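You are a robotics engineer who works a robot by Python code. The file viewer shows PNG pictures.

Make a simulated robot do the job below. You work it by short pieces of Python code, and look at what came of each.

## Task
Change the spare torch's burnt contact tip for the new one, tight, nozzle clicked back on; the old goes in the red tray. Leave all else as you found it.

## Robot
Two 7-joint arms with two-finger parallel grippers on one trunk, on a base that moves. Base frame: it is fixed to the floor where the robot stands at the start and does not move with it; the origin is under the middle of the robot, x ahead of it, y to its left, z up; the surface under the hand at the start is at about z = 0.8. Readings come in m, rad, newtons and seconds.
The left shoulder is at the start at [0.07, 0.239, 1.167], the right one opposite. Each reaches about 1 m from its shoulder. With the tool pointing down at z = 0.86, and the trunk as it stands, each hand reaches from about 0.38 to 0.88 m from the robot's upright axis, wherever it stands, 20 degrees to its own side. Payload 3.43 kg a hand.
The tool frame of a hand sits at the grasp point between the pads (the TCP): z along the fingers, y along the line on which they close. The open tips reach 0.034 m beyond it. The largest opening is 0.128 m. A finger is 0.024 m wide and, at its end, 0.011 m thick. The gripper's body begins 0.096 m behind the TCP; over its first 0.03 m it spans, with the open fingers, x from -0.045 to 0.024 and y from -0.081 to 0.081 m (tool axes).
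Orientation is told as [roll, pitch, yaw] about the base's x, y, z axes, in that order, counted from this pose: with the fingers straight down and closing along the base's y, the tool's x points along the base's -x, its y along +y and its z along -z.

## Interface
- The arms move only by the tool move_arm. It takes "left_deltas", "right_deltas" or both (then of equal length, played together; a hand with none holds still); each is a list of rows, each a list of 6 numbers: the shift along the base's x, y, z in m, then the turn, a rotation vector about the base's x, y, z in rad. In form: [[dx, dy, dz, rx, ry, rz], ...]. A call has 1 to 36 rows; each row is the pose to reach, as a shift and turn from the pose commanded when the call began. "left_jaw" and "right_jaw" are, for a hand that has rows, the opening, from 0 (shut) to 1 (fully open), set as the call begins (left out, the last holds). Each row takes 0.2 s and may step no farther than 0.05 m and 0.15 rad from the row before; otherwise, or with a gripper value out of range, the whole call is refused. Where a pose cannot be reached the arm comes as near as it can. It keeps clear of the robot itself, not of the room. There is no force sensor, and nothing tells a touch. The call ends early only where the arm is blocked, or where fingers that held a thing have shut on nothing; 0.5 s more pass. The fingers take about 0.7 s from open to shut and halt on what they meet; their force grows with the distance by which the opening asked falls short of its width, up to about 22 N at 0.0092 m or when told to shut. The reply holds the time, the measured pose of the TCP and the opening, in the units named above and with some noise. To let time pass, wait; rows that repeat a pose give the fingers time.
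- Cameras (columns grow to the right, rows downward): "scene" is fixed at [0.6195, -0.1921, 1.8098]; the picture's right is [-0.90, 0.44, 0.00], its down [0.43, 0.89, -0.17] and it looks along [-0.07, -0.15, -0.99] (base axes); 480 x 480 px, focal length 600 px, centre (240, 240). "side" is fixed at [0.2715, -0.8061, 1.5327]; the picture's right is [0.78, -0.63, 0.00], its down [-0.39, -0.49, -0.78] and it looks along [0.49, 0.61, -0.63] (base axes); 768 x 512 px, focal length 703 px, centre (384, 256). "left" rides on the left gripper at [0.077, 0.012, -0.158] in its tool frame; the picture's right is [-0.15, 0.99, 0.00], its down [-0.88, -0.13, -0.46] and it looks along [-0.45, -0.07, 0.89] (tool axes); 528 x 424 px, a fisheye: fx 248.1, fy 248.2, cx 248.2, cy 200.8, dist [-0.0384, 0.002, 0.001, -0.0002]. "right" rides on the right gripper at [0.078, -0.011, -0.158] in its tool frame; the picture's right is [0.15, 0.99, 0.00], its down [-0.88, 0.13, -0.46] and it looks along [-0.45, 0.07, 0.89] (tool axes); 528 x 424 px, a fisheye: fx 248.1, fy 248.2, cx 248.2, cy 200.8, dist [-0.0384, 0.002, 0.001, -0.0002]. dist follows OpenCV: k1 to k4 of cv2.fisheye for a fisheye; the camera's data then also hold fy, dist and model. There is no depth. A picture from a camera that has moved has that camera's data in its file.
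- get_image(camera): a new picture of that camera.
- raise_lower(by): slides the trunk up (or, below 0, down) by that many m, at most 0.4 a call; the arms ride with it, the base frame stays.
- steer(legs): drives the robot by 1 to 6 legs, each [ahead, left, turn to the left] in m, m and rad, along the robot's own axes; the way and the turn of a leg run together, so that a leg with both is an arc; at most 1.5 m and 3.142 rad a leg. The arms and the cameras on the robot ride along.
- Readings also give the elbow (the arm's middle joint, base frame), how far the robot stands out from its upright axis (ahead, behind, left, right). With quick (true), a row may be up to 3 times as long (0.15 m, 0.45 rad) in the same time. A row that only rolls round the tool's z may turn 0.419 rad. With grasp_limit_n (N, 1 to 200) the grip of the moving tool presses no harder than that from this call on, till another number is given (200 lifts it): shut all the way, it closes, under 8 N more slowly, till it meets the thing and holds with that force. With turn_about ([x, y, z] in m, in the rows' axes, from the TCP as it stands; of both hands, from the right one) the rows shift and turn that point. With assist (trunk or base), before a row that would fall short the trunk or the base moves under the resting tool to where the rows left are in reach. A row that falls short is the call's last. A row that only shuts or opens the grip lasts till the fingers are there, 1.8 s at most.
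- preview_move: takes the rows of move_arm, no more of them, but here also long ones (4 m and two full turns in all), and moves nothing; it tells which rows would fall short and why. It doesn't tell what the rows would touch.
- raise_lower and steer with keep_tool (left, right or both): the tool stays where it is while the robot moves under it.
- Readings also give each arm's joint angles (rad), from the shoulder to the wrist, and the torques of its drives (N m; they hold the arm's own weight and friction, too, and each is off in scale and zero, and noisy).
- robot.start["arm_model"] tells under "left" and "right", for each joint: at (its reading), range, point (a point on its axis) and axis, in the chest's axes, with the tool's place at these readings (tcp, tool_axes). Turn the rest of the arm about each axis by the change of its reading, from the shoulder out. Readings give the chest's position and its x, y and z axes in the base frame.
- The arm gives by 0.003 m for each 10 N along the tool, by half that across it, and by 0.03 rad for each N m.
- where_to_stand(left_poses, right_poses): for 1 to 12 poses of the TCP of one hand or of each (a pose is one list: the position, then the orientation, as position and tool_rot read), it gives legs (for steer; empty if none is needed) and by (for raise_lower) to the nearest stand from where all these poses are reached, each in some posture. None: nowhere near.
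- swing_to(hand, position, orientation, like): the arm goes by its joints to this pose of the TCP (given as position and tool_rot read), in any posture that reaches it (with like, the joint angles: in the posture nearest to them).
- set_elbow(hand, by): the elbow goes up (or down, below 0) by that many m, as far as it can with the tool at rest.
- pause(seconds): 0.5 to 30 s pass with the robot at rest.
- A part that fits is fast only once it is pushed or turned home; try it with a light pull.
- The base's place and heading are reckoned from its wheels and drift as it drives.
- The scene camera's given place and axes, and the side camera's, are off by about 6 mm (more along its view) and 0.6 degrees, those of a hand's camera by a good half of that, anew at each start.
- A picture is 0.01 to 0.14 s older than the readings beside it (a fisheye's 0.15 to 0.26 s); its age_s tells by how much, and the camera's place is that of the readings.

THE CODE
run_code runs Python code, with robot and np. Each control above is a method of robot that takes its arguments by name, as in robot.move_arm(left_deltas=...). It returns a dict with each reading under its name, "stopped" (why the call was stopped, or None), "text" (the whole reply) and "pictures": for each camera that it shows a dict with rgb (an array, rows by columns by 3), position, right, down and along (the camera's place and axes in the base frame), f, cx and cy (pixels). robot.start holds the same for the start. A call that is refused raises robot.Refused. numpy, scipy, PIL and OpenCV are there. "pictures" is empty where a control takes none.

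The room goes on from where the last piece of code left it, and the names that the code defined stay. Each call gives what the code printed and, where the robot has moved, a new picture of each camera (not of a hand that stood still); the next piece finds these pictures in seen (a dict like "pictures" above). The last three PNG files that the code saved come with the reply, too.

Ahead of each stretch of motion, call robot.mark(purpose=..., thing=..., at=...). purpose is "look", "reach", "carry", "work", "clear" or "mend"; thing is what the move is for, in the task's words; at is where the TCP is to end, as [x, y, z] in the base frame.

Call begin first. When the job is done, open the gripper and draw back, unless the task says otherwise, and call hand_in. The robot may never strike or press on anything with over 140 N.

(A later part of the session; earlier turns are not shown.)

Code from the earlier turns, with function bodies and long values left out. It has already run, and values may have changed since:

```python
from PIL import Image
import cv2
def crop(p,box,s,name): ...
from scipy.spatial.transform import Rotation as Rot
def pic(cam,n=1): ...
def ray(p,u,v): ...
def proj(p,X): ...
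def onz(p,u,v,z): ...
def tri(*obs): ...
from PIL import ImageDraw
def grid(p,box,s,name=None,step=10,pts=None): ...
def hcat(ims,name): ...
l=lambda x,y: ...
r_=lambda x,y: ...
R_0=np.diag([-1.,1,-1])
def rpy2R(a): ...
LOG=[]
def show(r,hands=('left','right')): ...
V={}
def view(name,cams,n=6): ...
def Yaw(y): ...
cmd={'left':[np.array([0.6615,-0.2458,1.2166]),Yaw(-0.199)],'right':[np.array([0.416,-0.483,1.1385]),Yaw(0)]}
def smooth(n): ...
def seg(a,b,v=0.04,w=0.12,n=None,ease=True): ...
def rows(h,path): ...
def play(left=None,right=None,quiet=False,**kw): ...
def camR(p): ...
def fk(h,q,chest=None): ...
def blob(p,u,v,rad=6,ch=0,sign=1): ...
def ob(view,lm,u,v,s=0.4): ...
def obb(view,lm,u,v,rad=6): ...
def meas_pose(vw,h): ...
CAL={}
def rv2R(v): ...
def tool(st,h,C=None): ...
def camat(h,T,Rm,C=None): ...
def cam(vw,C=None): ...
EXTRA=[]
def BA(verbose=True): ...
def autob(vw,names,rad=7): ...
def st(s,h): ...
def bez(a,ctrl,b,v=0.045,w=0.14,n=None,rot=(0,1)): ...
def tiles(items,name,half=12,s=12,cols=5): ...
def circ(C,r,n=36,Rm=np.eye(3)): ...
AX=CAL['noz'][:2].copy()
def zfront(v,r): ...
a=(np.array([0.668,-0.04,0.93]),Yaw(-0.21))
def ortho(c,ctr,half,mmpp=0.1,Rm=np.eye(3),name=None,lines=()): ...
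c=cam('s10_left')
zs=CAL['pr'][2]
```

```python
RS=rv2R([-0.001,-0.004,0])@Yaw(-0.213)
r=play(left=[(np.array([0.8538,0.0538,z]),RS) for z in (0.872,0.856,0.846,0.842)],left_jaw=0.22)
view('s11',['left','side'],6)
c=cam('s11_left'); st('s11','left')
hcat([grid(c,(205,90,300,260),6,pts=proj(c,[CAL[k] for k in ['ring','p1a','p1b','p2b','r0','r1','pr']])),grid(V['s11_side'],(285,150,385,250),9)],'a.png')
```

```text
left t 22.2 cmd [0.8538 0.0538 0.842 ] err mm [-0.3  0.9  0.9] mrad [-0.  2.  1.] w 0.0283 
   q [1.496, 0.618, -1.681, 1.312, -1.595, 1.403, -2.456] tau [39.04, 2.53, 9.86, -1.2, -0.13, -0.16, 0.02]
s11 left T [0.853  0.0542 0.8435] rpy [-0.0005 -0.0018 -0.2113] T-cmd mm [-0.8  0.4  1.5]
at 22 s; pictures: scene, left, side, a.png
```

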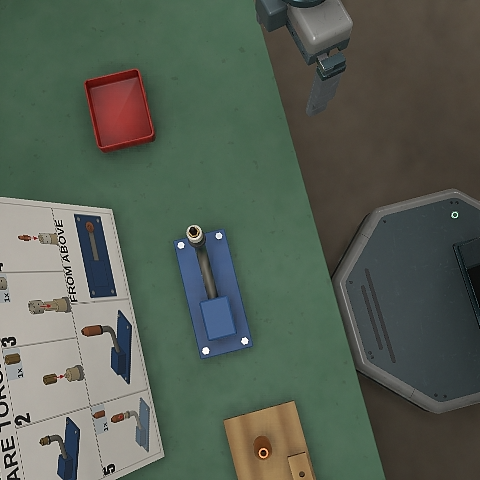

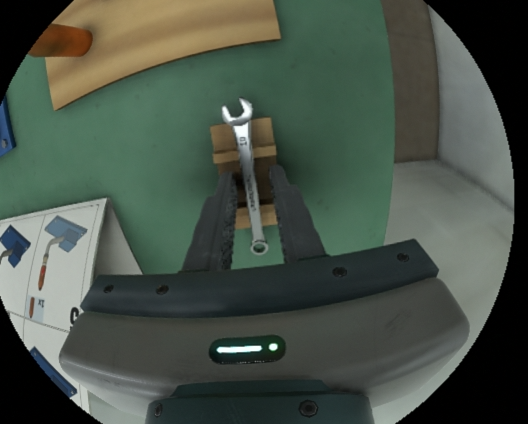

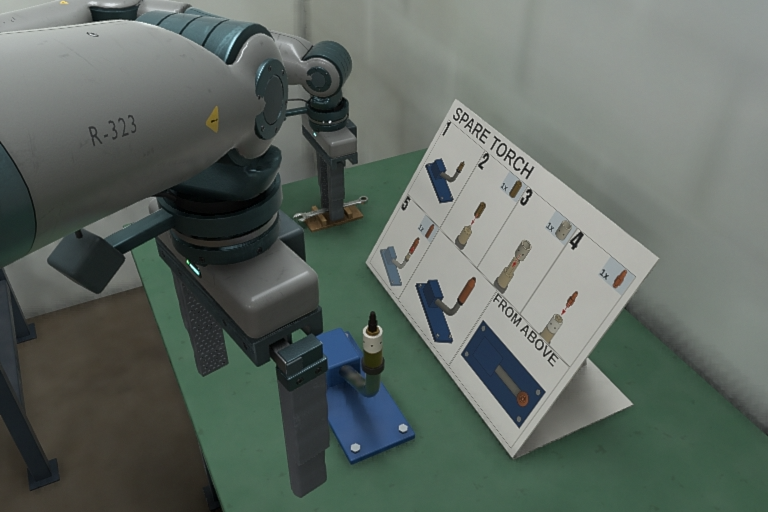

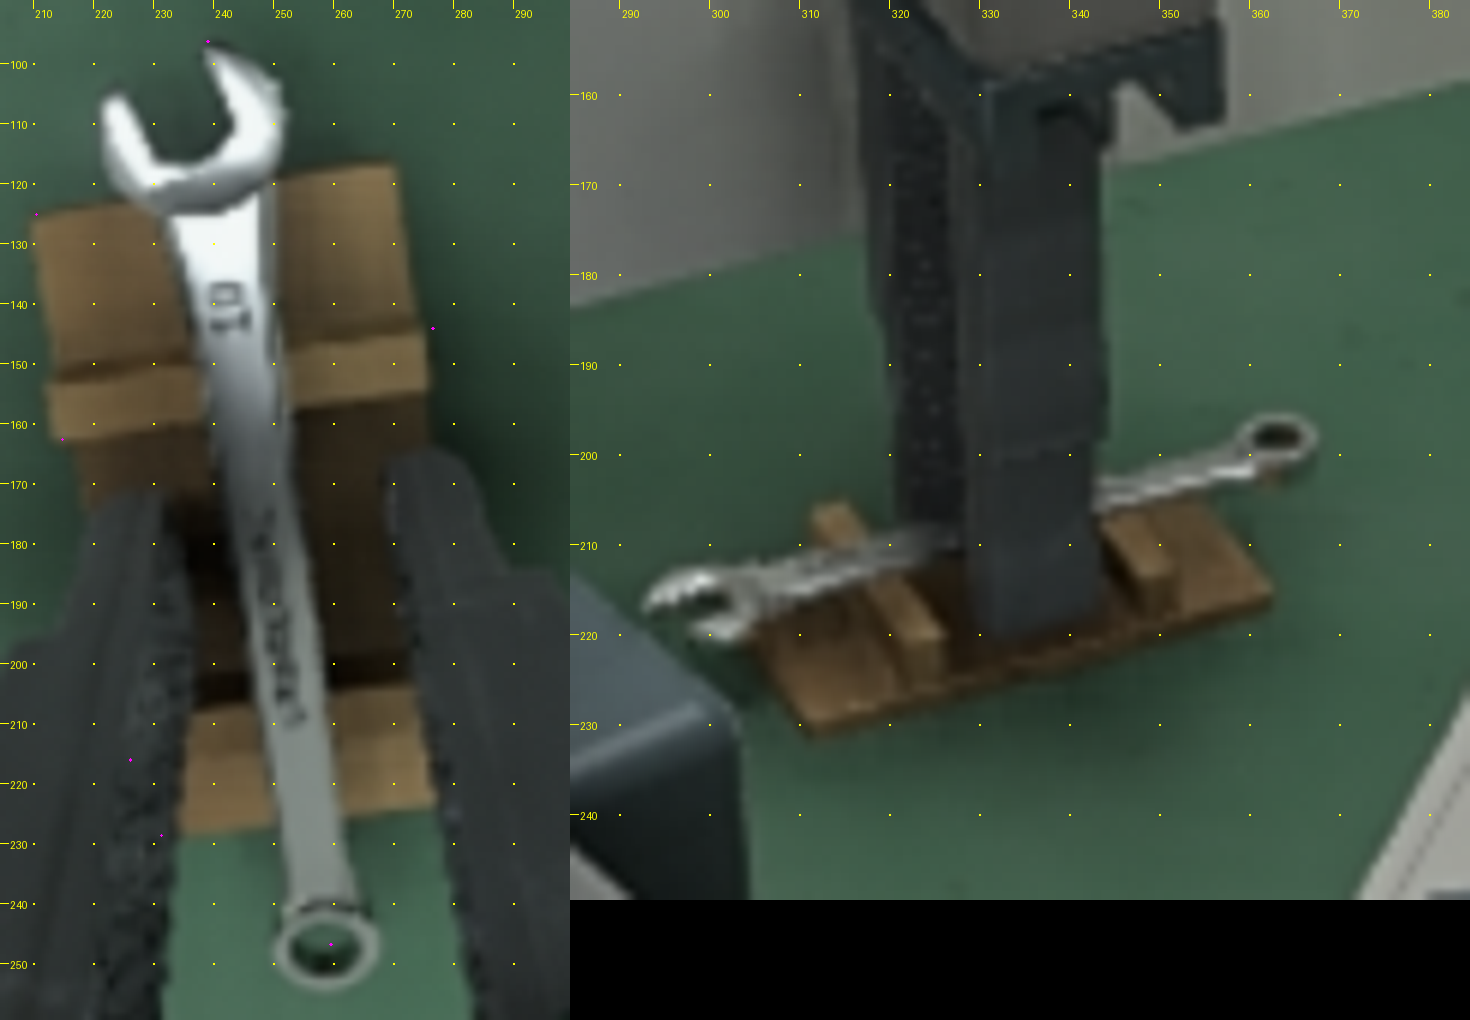

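```python
for k,q in {'ring':(258.9,247.5),'p1a':(275.3,144.6),'p1b':(213,162.8),'r0':(209.2,125.6),'pr':(238.2,96.8)}.items(): ob('s11_left',k,*q,.5)
r=play(left=[(np.array([0.8535,0.0526,0.842]),RS)],left_jaw=0)
SP_SET=(cmd['left'][0].copy(),cmd['left'][1].copy())
view('s12',['left','side'],4)
c=cam('s12_left'); st('s12','left')
hcat([grid(c,(205,90,300,260),6),grid(V['s12_side'],(285,150,385,250),9)],'a.png')
hcat([ortho(cam(k),[*AX,0.9868],0.012,0.05) for k in ['s8_side','s8_scene','s7_left']],'b.png')
```

```text
left t 22.7 cmd [0.8535 0.0526 0.842 ] err mm [0.  0.4 1.6] mrad [2. 2. 3.] w 0.0099 
   q [1.496, 0.616, -1.681, 1.312, -1.595, 1.403, -2.454] tau [39.92, 2.74, 10.22, 0.25, 0.06, 0.03, 0.1]
s12 left T [0.8532 0.0528 0.8435] rpy [ 0.0012 -0.0019 -0.2104] T-cmd mm [-0.3  0.2  1.5]
at 23 s; pictures: scene, left, side, a.png, b.png
```

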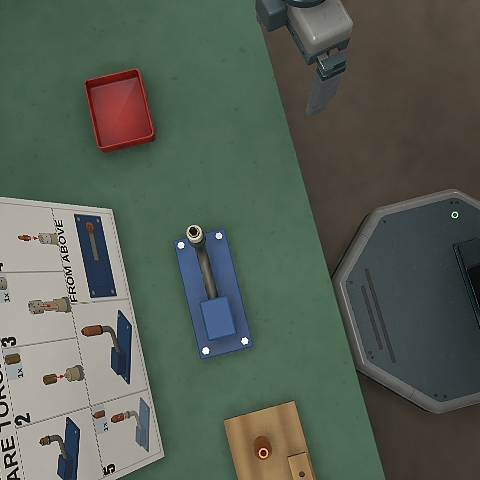

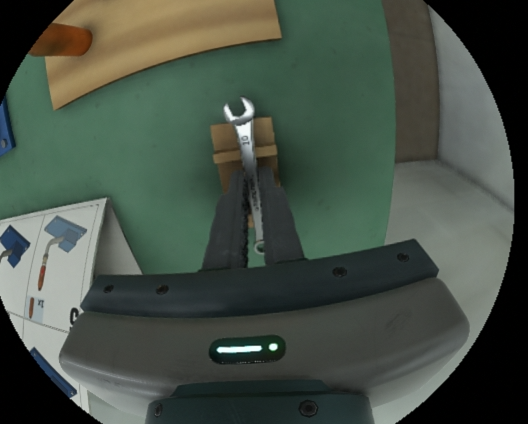

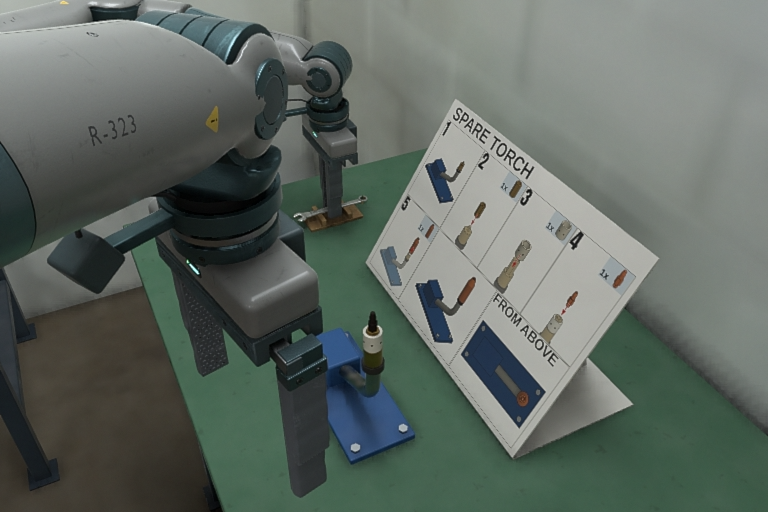

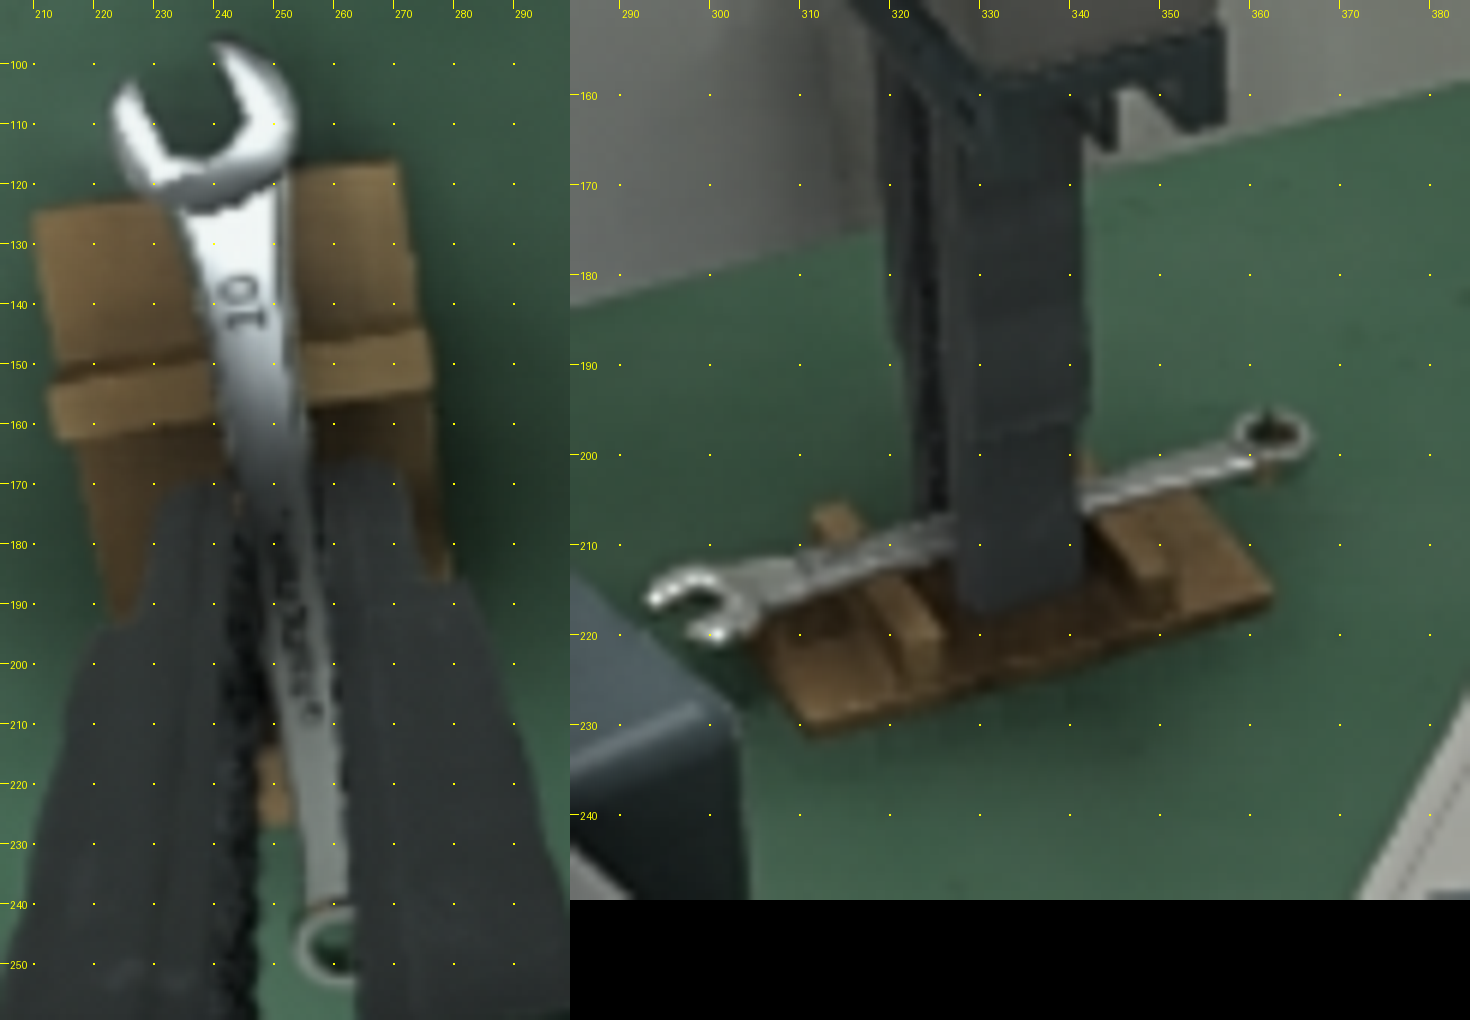

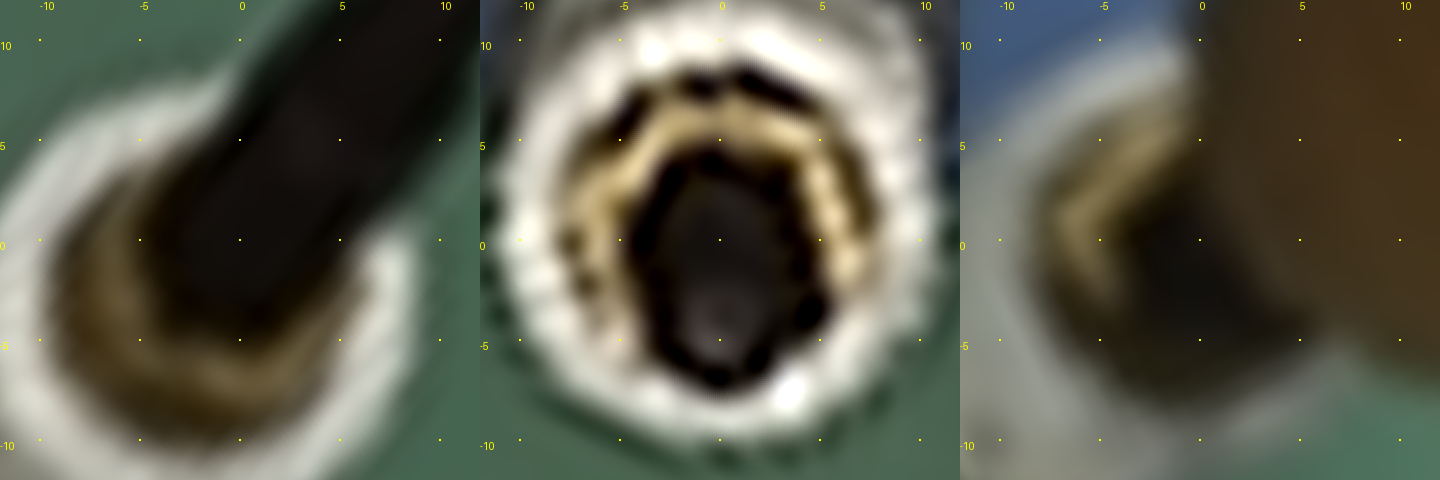

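```python
BA(False); AX=CAL['noz'][:2].copy()
JAW=np.array([0.0625,0,0.0245])
def u2(deg): return np.array([np.cos(np.radians(deg)),np.sin(np.radians(deg)),0])
TL=rv2R([-0.002,-0.003,0])
def sp_pose(yawdeg,back,z,off=np.zeros(3)):
    Rm=Yaw(np.radians(yawdeg)); return (np.r_[AX,z]+back*u2(yawdeg+15)-Rm@JAW+off,TL@Rm)
tgt=sp_pose(92,0.024,0.993,np.array([0.0012,-0.0005,-0.001]))
robot.mark(purpose='carry',thing='spanner',at=sp_pose(92,0,0.992)[0].tolist())
a=(cmd['left'][0]+[0,0,0.03],cmd['left'][1])
path=[(cmd['left'][0]+[0,0,0.01],a[1]),a]+bez(a,[[0.85,0.05,1.0],[0.62,-0.12,1.03]],tgt,rot=(0.08,1))
print(len(path),robot.preview_move(left_deltas=rows('left',path))['text'])
r=play(left=path)
view('s13',['left','side'],8)
c=cam('s13_left'); st('s13','left')
hcat([grid(c,(195,55,275,180),7),grid(V['s13_side'],(290,250,390,360),8)],'a.png')
```

```text
22 every row is in reach
left t 27.8 cmd [ 0.6091 -0.2794  1.0165] err mm [-0.7  0.4  0.7] mrad [2. 4. 0.] w 0.0098 
   q [1.833, 0.059, -1.663, 1.592, -1.312, 1.489, 0.173] tau [38.41, 5.3, 10.7, -2.96, -0.08, -0.01, 0.01]
s13 left T [ 0.6079 -0.2798  1.0183] rpy [0.0014 0.0012 1.6071] T-cmd mm [-1.2 -0.4  1.8]
at 28 s; pictures: scene, left, side, a.png
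```

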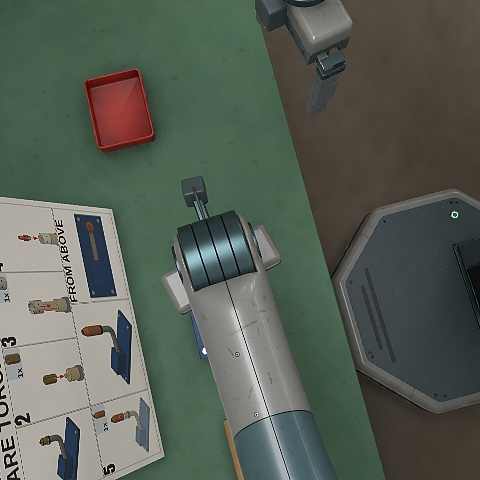

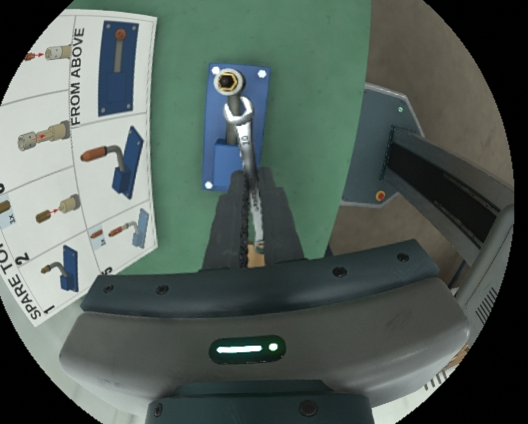

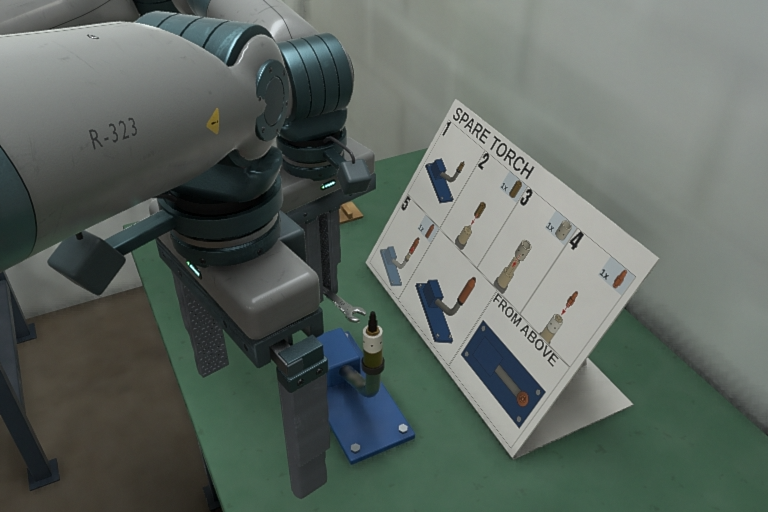

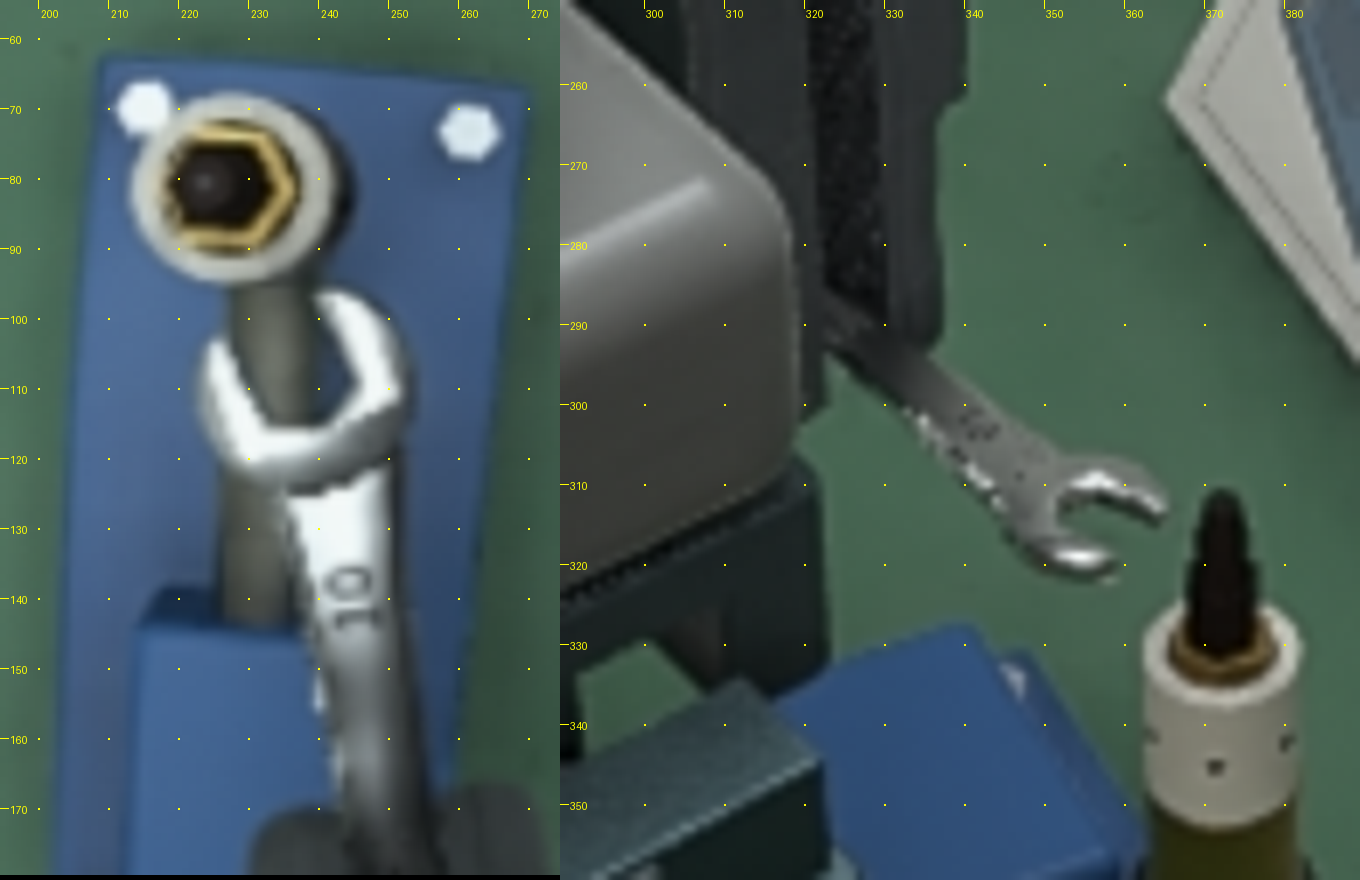

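```python
autob('s13_left',['b1','b4'])
ob('s13_left','dif',227.0,81.3,.25);ob('s8_side','dif',372.2,330.5,.3);ob('s8_scene','dif',193.5,231.9,.3)
ob('s13_left','old',223.7,80.6,.3);ob('s8_side','old',372.3,312.2,.5);ob('s8_scene','old',191.9,228.2,.4)
EXTRA.append(lambda C:np.r_[(C['dif'][:2]-C['noz'][:2])/.0003,(C['old'][:2]-C['noz'][:2])/.0003])
BA(); AX=(CAL['noz'][:2]+CAL['dif'][:2]+CAL['old'][:2])/3
c=cam('s13_left');cs=cam('s13_side');st('s13','left')
print('prong A',tri((c,225.8,102.3),(cs,365.2,313.2)),'prong B',tri((c,239.5,96.3),(cs,358.8,319.6)))
hcat([ortho(c,[*AX,0.9868],0.0125,0.04),ortho(c,np.r_[AX,0.995]+[-.005,.015,0],0.025,0.06)],'a.png')
hcat([grid(cs,(340,298,384,342),18),grid(V['s10_side'],(288,200,324,236),18)],'b.png')
```

```text
drift [ 0.0006 -0.0003  0.0039] +- [0.7  1.13 1.57]
fing [-0.0005  0.0006  0.      0.0111] +- [0.15 0.3  0.94 7.81]
('cam', 'scene') [-0.0002  0.0026  0.0059 -0.01   -0.0077 -0.0009] +- [1.94 2.09 1.7  2.11 2.03 1.43]
('cam', 'side') [ 0.0044  0.0028  0.0023 -0.0045 -0.0079  0.0012] +- [1.01 1.41 1.71 1.69 1.43 1.25]
('cam', 'left') [ 0.0016 -0.0023 -0.0023  0.0041  0.0057  0.0028] +- [0.43 0.27 1.12 1.02 1.2  0.99]
('cam', 'right') [-0.0044  0.0036  0.0046  0.0066  0.0019  0.0045] +- [0.63 0.55 1.43 2.16 2.15 1.87]
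b1 [ 0.5816 -0.3756  0.8145] +- [0.33 0.31 1.15]
b2 [ 0.6463 -0.3895  0.8145] +- [0.34 0.31 1.17]
b3 [ 0.6195 -0.1984  0.8144] +- [0.31 0.32 1.14]
b4 [ 0.6842 -0.2122  0.8145] +- [0.32 0.31 1.16]
noz [ 0.6174 -0.3643  1.0128] +- [0.3  0.29 1.1 ]
cBR [ 0.7269 -0.5028  0.8042] +- [0.85 0.68 1.82]
cBL [ 0.8163 -0.0902  0.8038] +- [0.67 0.7  1.67]
hole [0.6297 0.0274 0.8215] +- [0.45 0.43 1.61]
ring [0.9114 0.0393 0.8227] +- [0.75 0.44 1.5 ]
brd [ 0.7066 -0.1001  0.8103] +- [0.52 0.54 1.28]
c0 [ 0.5893 -0.0775  0.8104] +- [0.41 0.4  1.27]
c2 [0.7492 0.1169 0.8105] +- [0.53 0.5  1.27]
new [0.6432 0.0972 0.8452] +- [0.7  1.12 2.28]
p1a [0.8276 0.0831 0.8174] +- [0.64 0.48 1.88]
p1b [0.8247 0.032  0.8166] +- [0.57 0.5  1.65]
p2b [0.8733 0.0218 0.8171] +- [0.92 0.75 1.76]
r1 [0.8942 0.0171 0.8049] +- [0.9  0.65 1.76]
r0 [0.7968 0.0383 0.8035] +- [0.51 0.45 1.59]
pr [0.7828 0.0699 0.8212] +- [0.49 0.45 1.86]
dif [ 0.6176 -0.3644  0.9831] +- [0.31 0.32 1.16]
old [ 0.6174 -0.3644  1.0109] +- [0.33 0.33 1.29]
  resid ('s3_left', 'b2') [-0.48 -0.04]
  resid ('s3_left', 'noz') [0.06 0.62]
cost 79.91392146025672 136
s13 left T [ 0.6076 -0.2795  1.0182] rpy [0.0017 0.0012 1.6073] T-cmd mm [-1.5 -0.1  1.7]
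prong A (array([ 0.6197, -0.3486,  0.9964]), [0.0003, 0.0003]) prong B (array([ 0.609 , -0.3515,  0.9952]), [0.0, 0.0])
at 28 s; pictures: a.png, b.png
```

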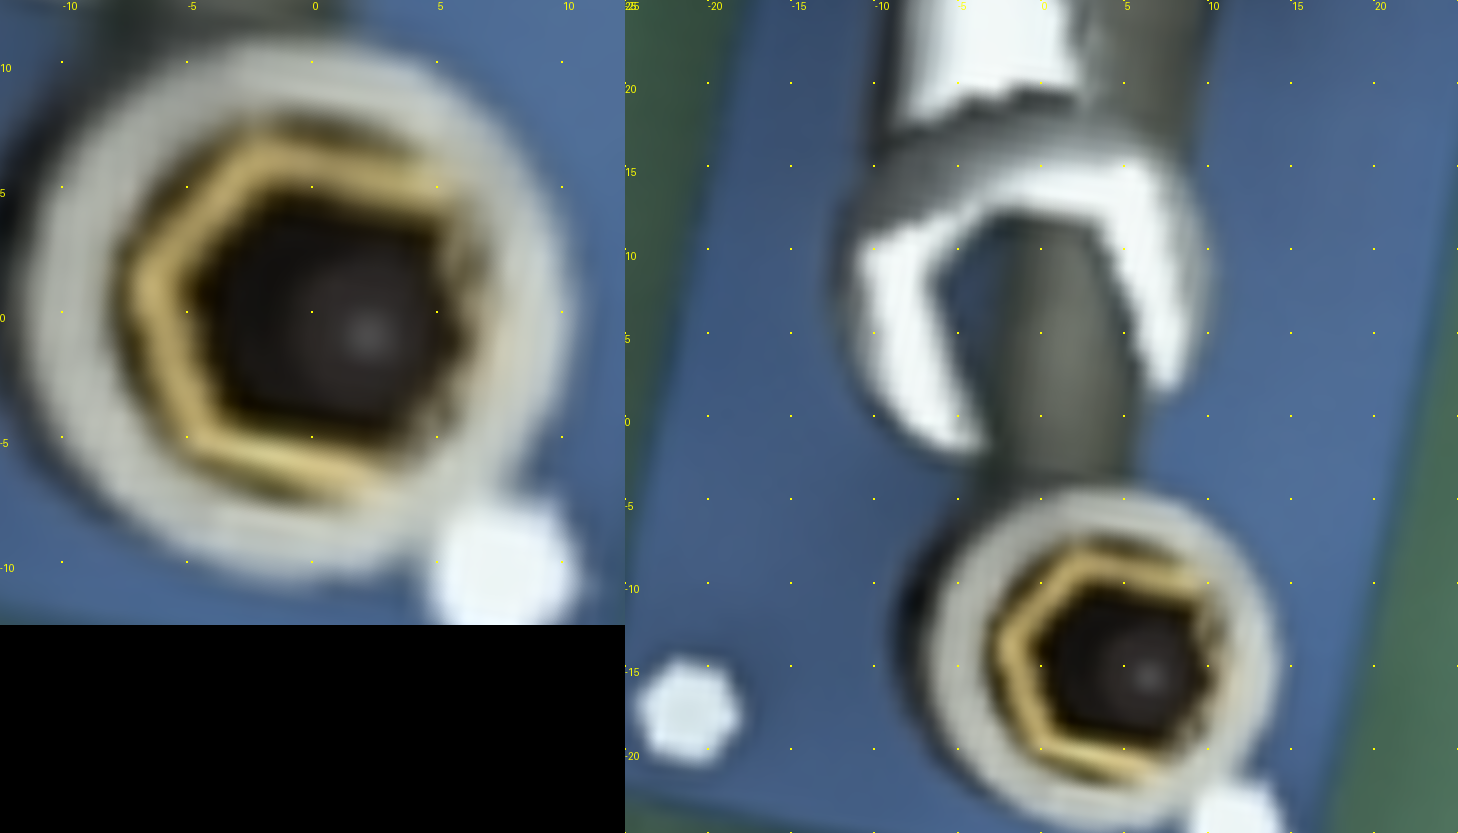

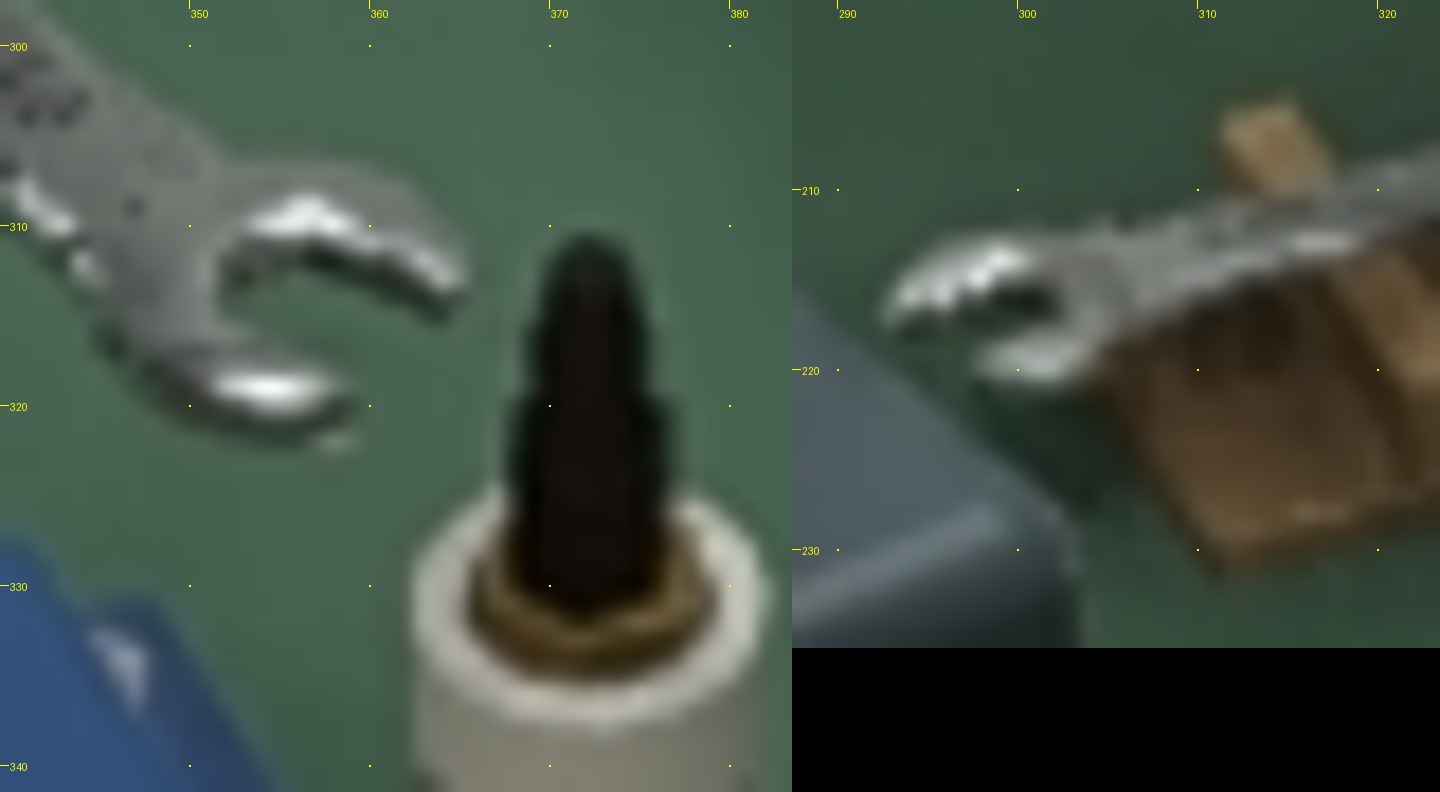

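```python
T,Rm=tool('s13','left')
JAW=Rm.T@(np.r_[AX,0.9937]+0.0226*u2(109)+0.0018*u2(19)-T); JA=109-np.degrees(1.6073); print(JAW,JA)
def jawview(s,name='a.png',extra=True):
    c=cam(s+'_left');T,Rm=tool(s,'left');yaw=np.degrees(Rot.from_matrix(Rm@R_0).as_euler('xyz')[2]);J=T+Rm@JAW
    Q=rv2R([0,0,np.radians(yaw+JA-90)]);ctr=J+[0,0,0.002]
    def pl(X):
        X=np.atleast_2d(X);o=c['position'];Y=o+(X-o)*((ctr[2]-o[2])/(X[:,2]-o[2]))[:,None];return ((Y-ctr)@Q)[:,:2]*1e3
    L=[pl(circ(np.r_[AX,.9831],.011,60)),pl(circ(np.r_[AX,1.0109],.0015,20))]
    print(s,'yaw',round(yaw,1),'jaw-axis (lat,along) mm',((J-np.r_[AX,0])@Q)[:2]*1e3,'z',J[2])
    hcat([ortho(c,ctr,0.025,0.06,Q,lines=L),grid(V[s+'_side'],(352,300,392,346),18)],name)
def shift(h,d): return (cmd[h][0]+np.array(d),cmd[h][1])
d=-0.0093*u2(109)-0.0018*u2(19)+[0,0,-0.0012]
r=play(left=[shift('left',d*f) for f in (0.5,0.9,1)])
view('s14',['left','side'],5); jawview('s14')
```

```text
[ 0.0629 -0.002   0.0246] 16.90849358862279
left t 28.8 cmd [ 0.6105 -0.2888  1.0153] err mm [-1.  -1.   1.6] mrad [2. 4. 0.] w 0.0098 
   q [1.829, 0.035, -1.663, 1.56, -1.314, 1.491, 0.166] tau [36.42, 4.27, 11.01, -3.4, -0.13, -0.04, 0.12]
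s14 yaw 92.0 jaw-axis (lat,along) mm [-0.7707 12.1624] z 0.9930884904625805
at 29 s; pictures: scene, left, side, a.png
```

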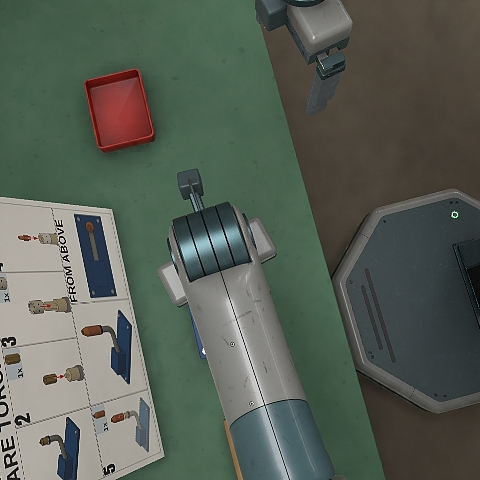

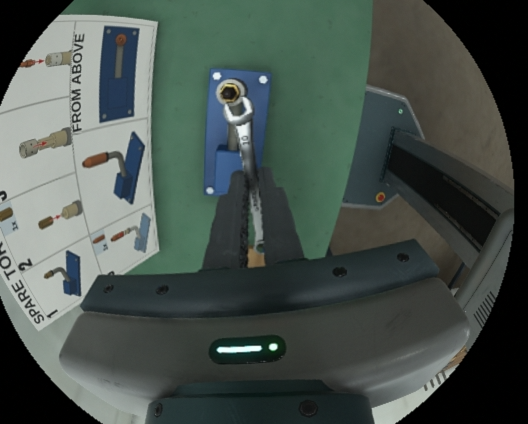

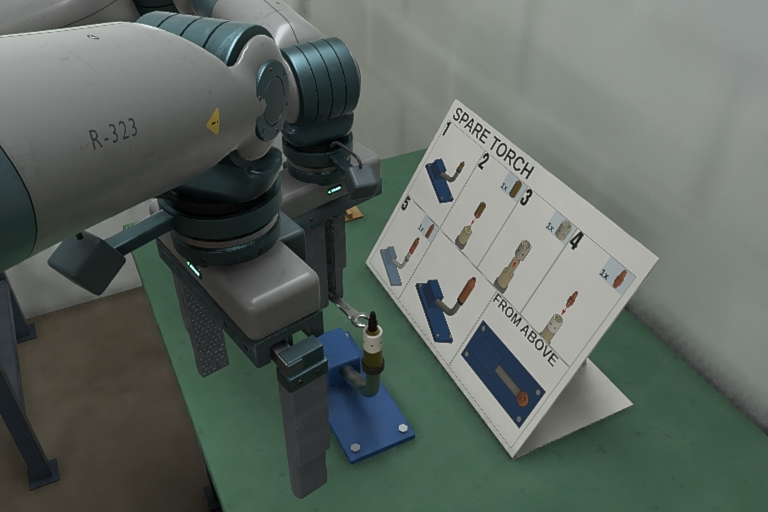

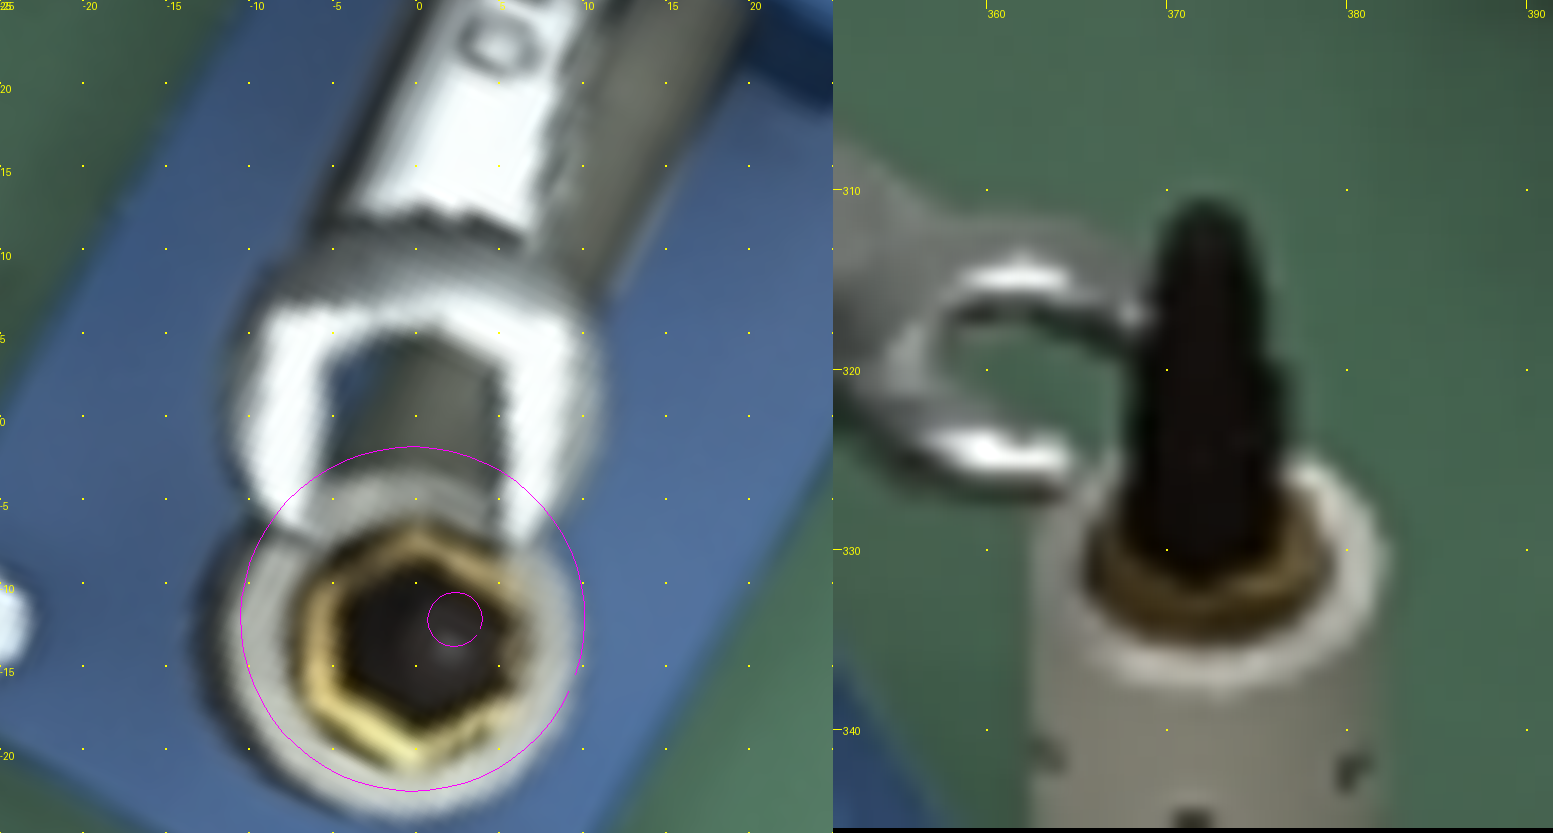

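```python
d=-0.0138*u2(109)+0.0001*u2(19)+[0,0,-0.0008]
r=play(left=[shift('left',d*f) for f in (0.2,0.4,0.65,0.88,1)])
view('s15',['left','side'],5); jawview('s15')
```

```text
left t 30.0 cmd [ 0.615  -0.3018  1.0145] err mm [-1.6  1.6  1.2] mrad [7. 4. 0.] w 0.0098 
   q [1.822, 0.005, -1.665, 1.506, -1.314, 1.499, 0.14] tau [38.26, 3.64, 12.09, -3.9, -0.23, -0.96, 0.04]
s15 yaw 92.0 jaw-axis (lat,along) mm [0.5186 0.3935] z 0.9907451440432349
at 30 s; pictures: scene, left, side, a.png
```

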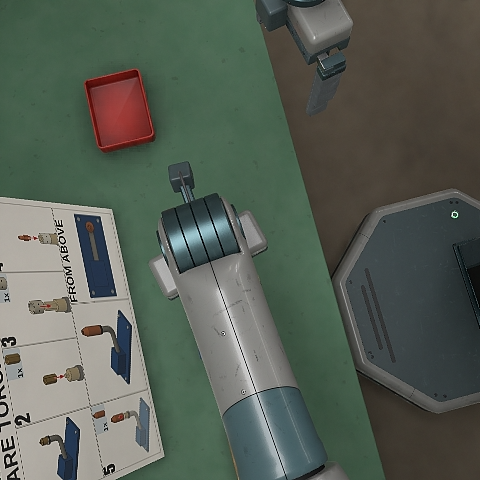

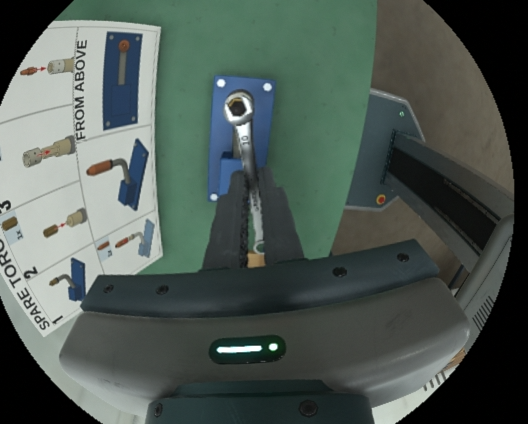

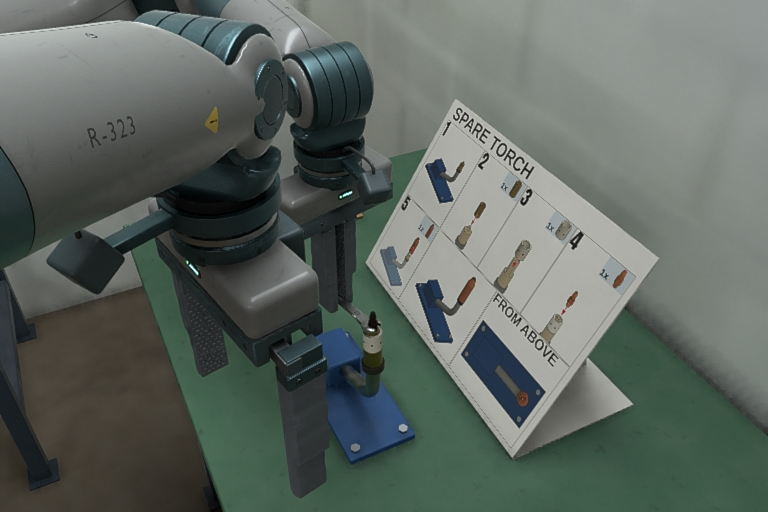

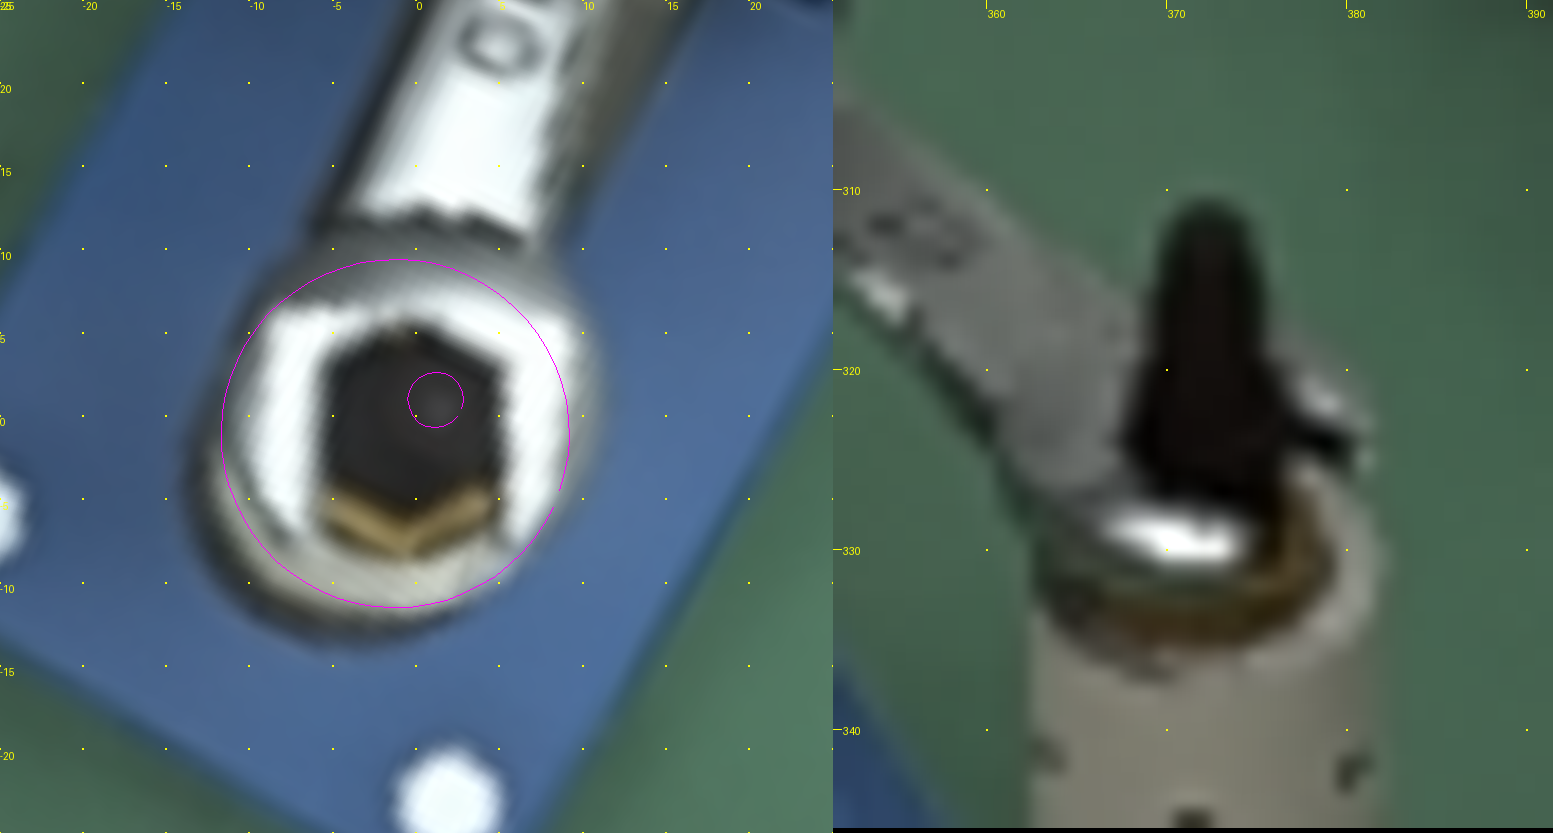

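```python
def turn(h,ctr,degs,dz=0):
    p,Rm=cmd[h];c=np.r_[ctr[:2],p[2]];out=[]
    for a in degs:
        Q=rv2R([0,0,np.radians(a)]); B=TLS[h]
        out.append((c+Q@(p-c)+[0,0,dz*a/degs[-1]],B@Q@B.T@Rm))
    return out
TLS={'left':TL,'right':np.eye(3)}
def wrench(r,h,pt=(0,0,0.0245)):
    p,Rt,J=fk(h,r[h+'_joint angles'],r);tau=np.array(r[h+'_joint torques'])[4:]-TAU0[h]
    o=Rt@np.array(pt);Jv=J[:3]+np.cross(J[3:].T,o).T
    F=np.linalg.solve(np.c_[Jv[0,4:],Jv[1,4:],J[5,4:]],tau)
    d=np.array(r[h+'_position'])[:2]-AX
    return F,d[0]*F[1]-d[1]*F[0]+F[2]
TAU0={'left':np.mean([x['left_joint torques'][4:] for x in LOG[:4]+LOG[5:8]+LOG[9:15]],0),'right':np.mean([x['right_joint torques'][4:] for x in LOG],0)}
print(TAU0,wrench(LOG[-1],'left'))
PIV=AX+[0.0012,-0.0003]
robot.mark(purpose='work',thing='burnt contact tip',at=turn('left',PIV,[50])[0][0].tolist())
r=play(left=turn('left',PIV,[3,6,9,12]));print(wrench(r,'left'))
view('s16',['left','side'],4); jawview('s16')
```

```text
{'left': array([-0.0185, -0.0169,  0.0538]), 'right': array([-0.165 , -0.1587,  0.0988])} (array([ 0.4215, -3.6858, -0.0136]), np.float64(-0.025663746635593232))
left t 31.3 cmd [ 0.602  -0.3039  1.0145] err mm [-0.4  0.1  0.5] mrad [ 7.  1. -4.] w 0.0099 
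   q [1.85, -0.003, -1.691, 1.536, -1.29, 1.466, 0.375] tau [37.36, 4.48, 11.64, -4.88, -0.32, -1.45, 0.15]
(array([ 0.4575, -5.6143,  0.0964]), np.float64(0.15784324658258747))
s16 yaw 103.9 jaw-axis (lat,along) mm [ 1.4474 -0.1239] z 0.9909581491156289
at 31 s; pictures: scene, left, side, a.png
```

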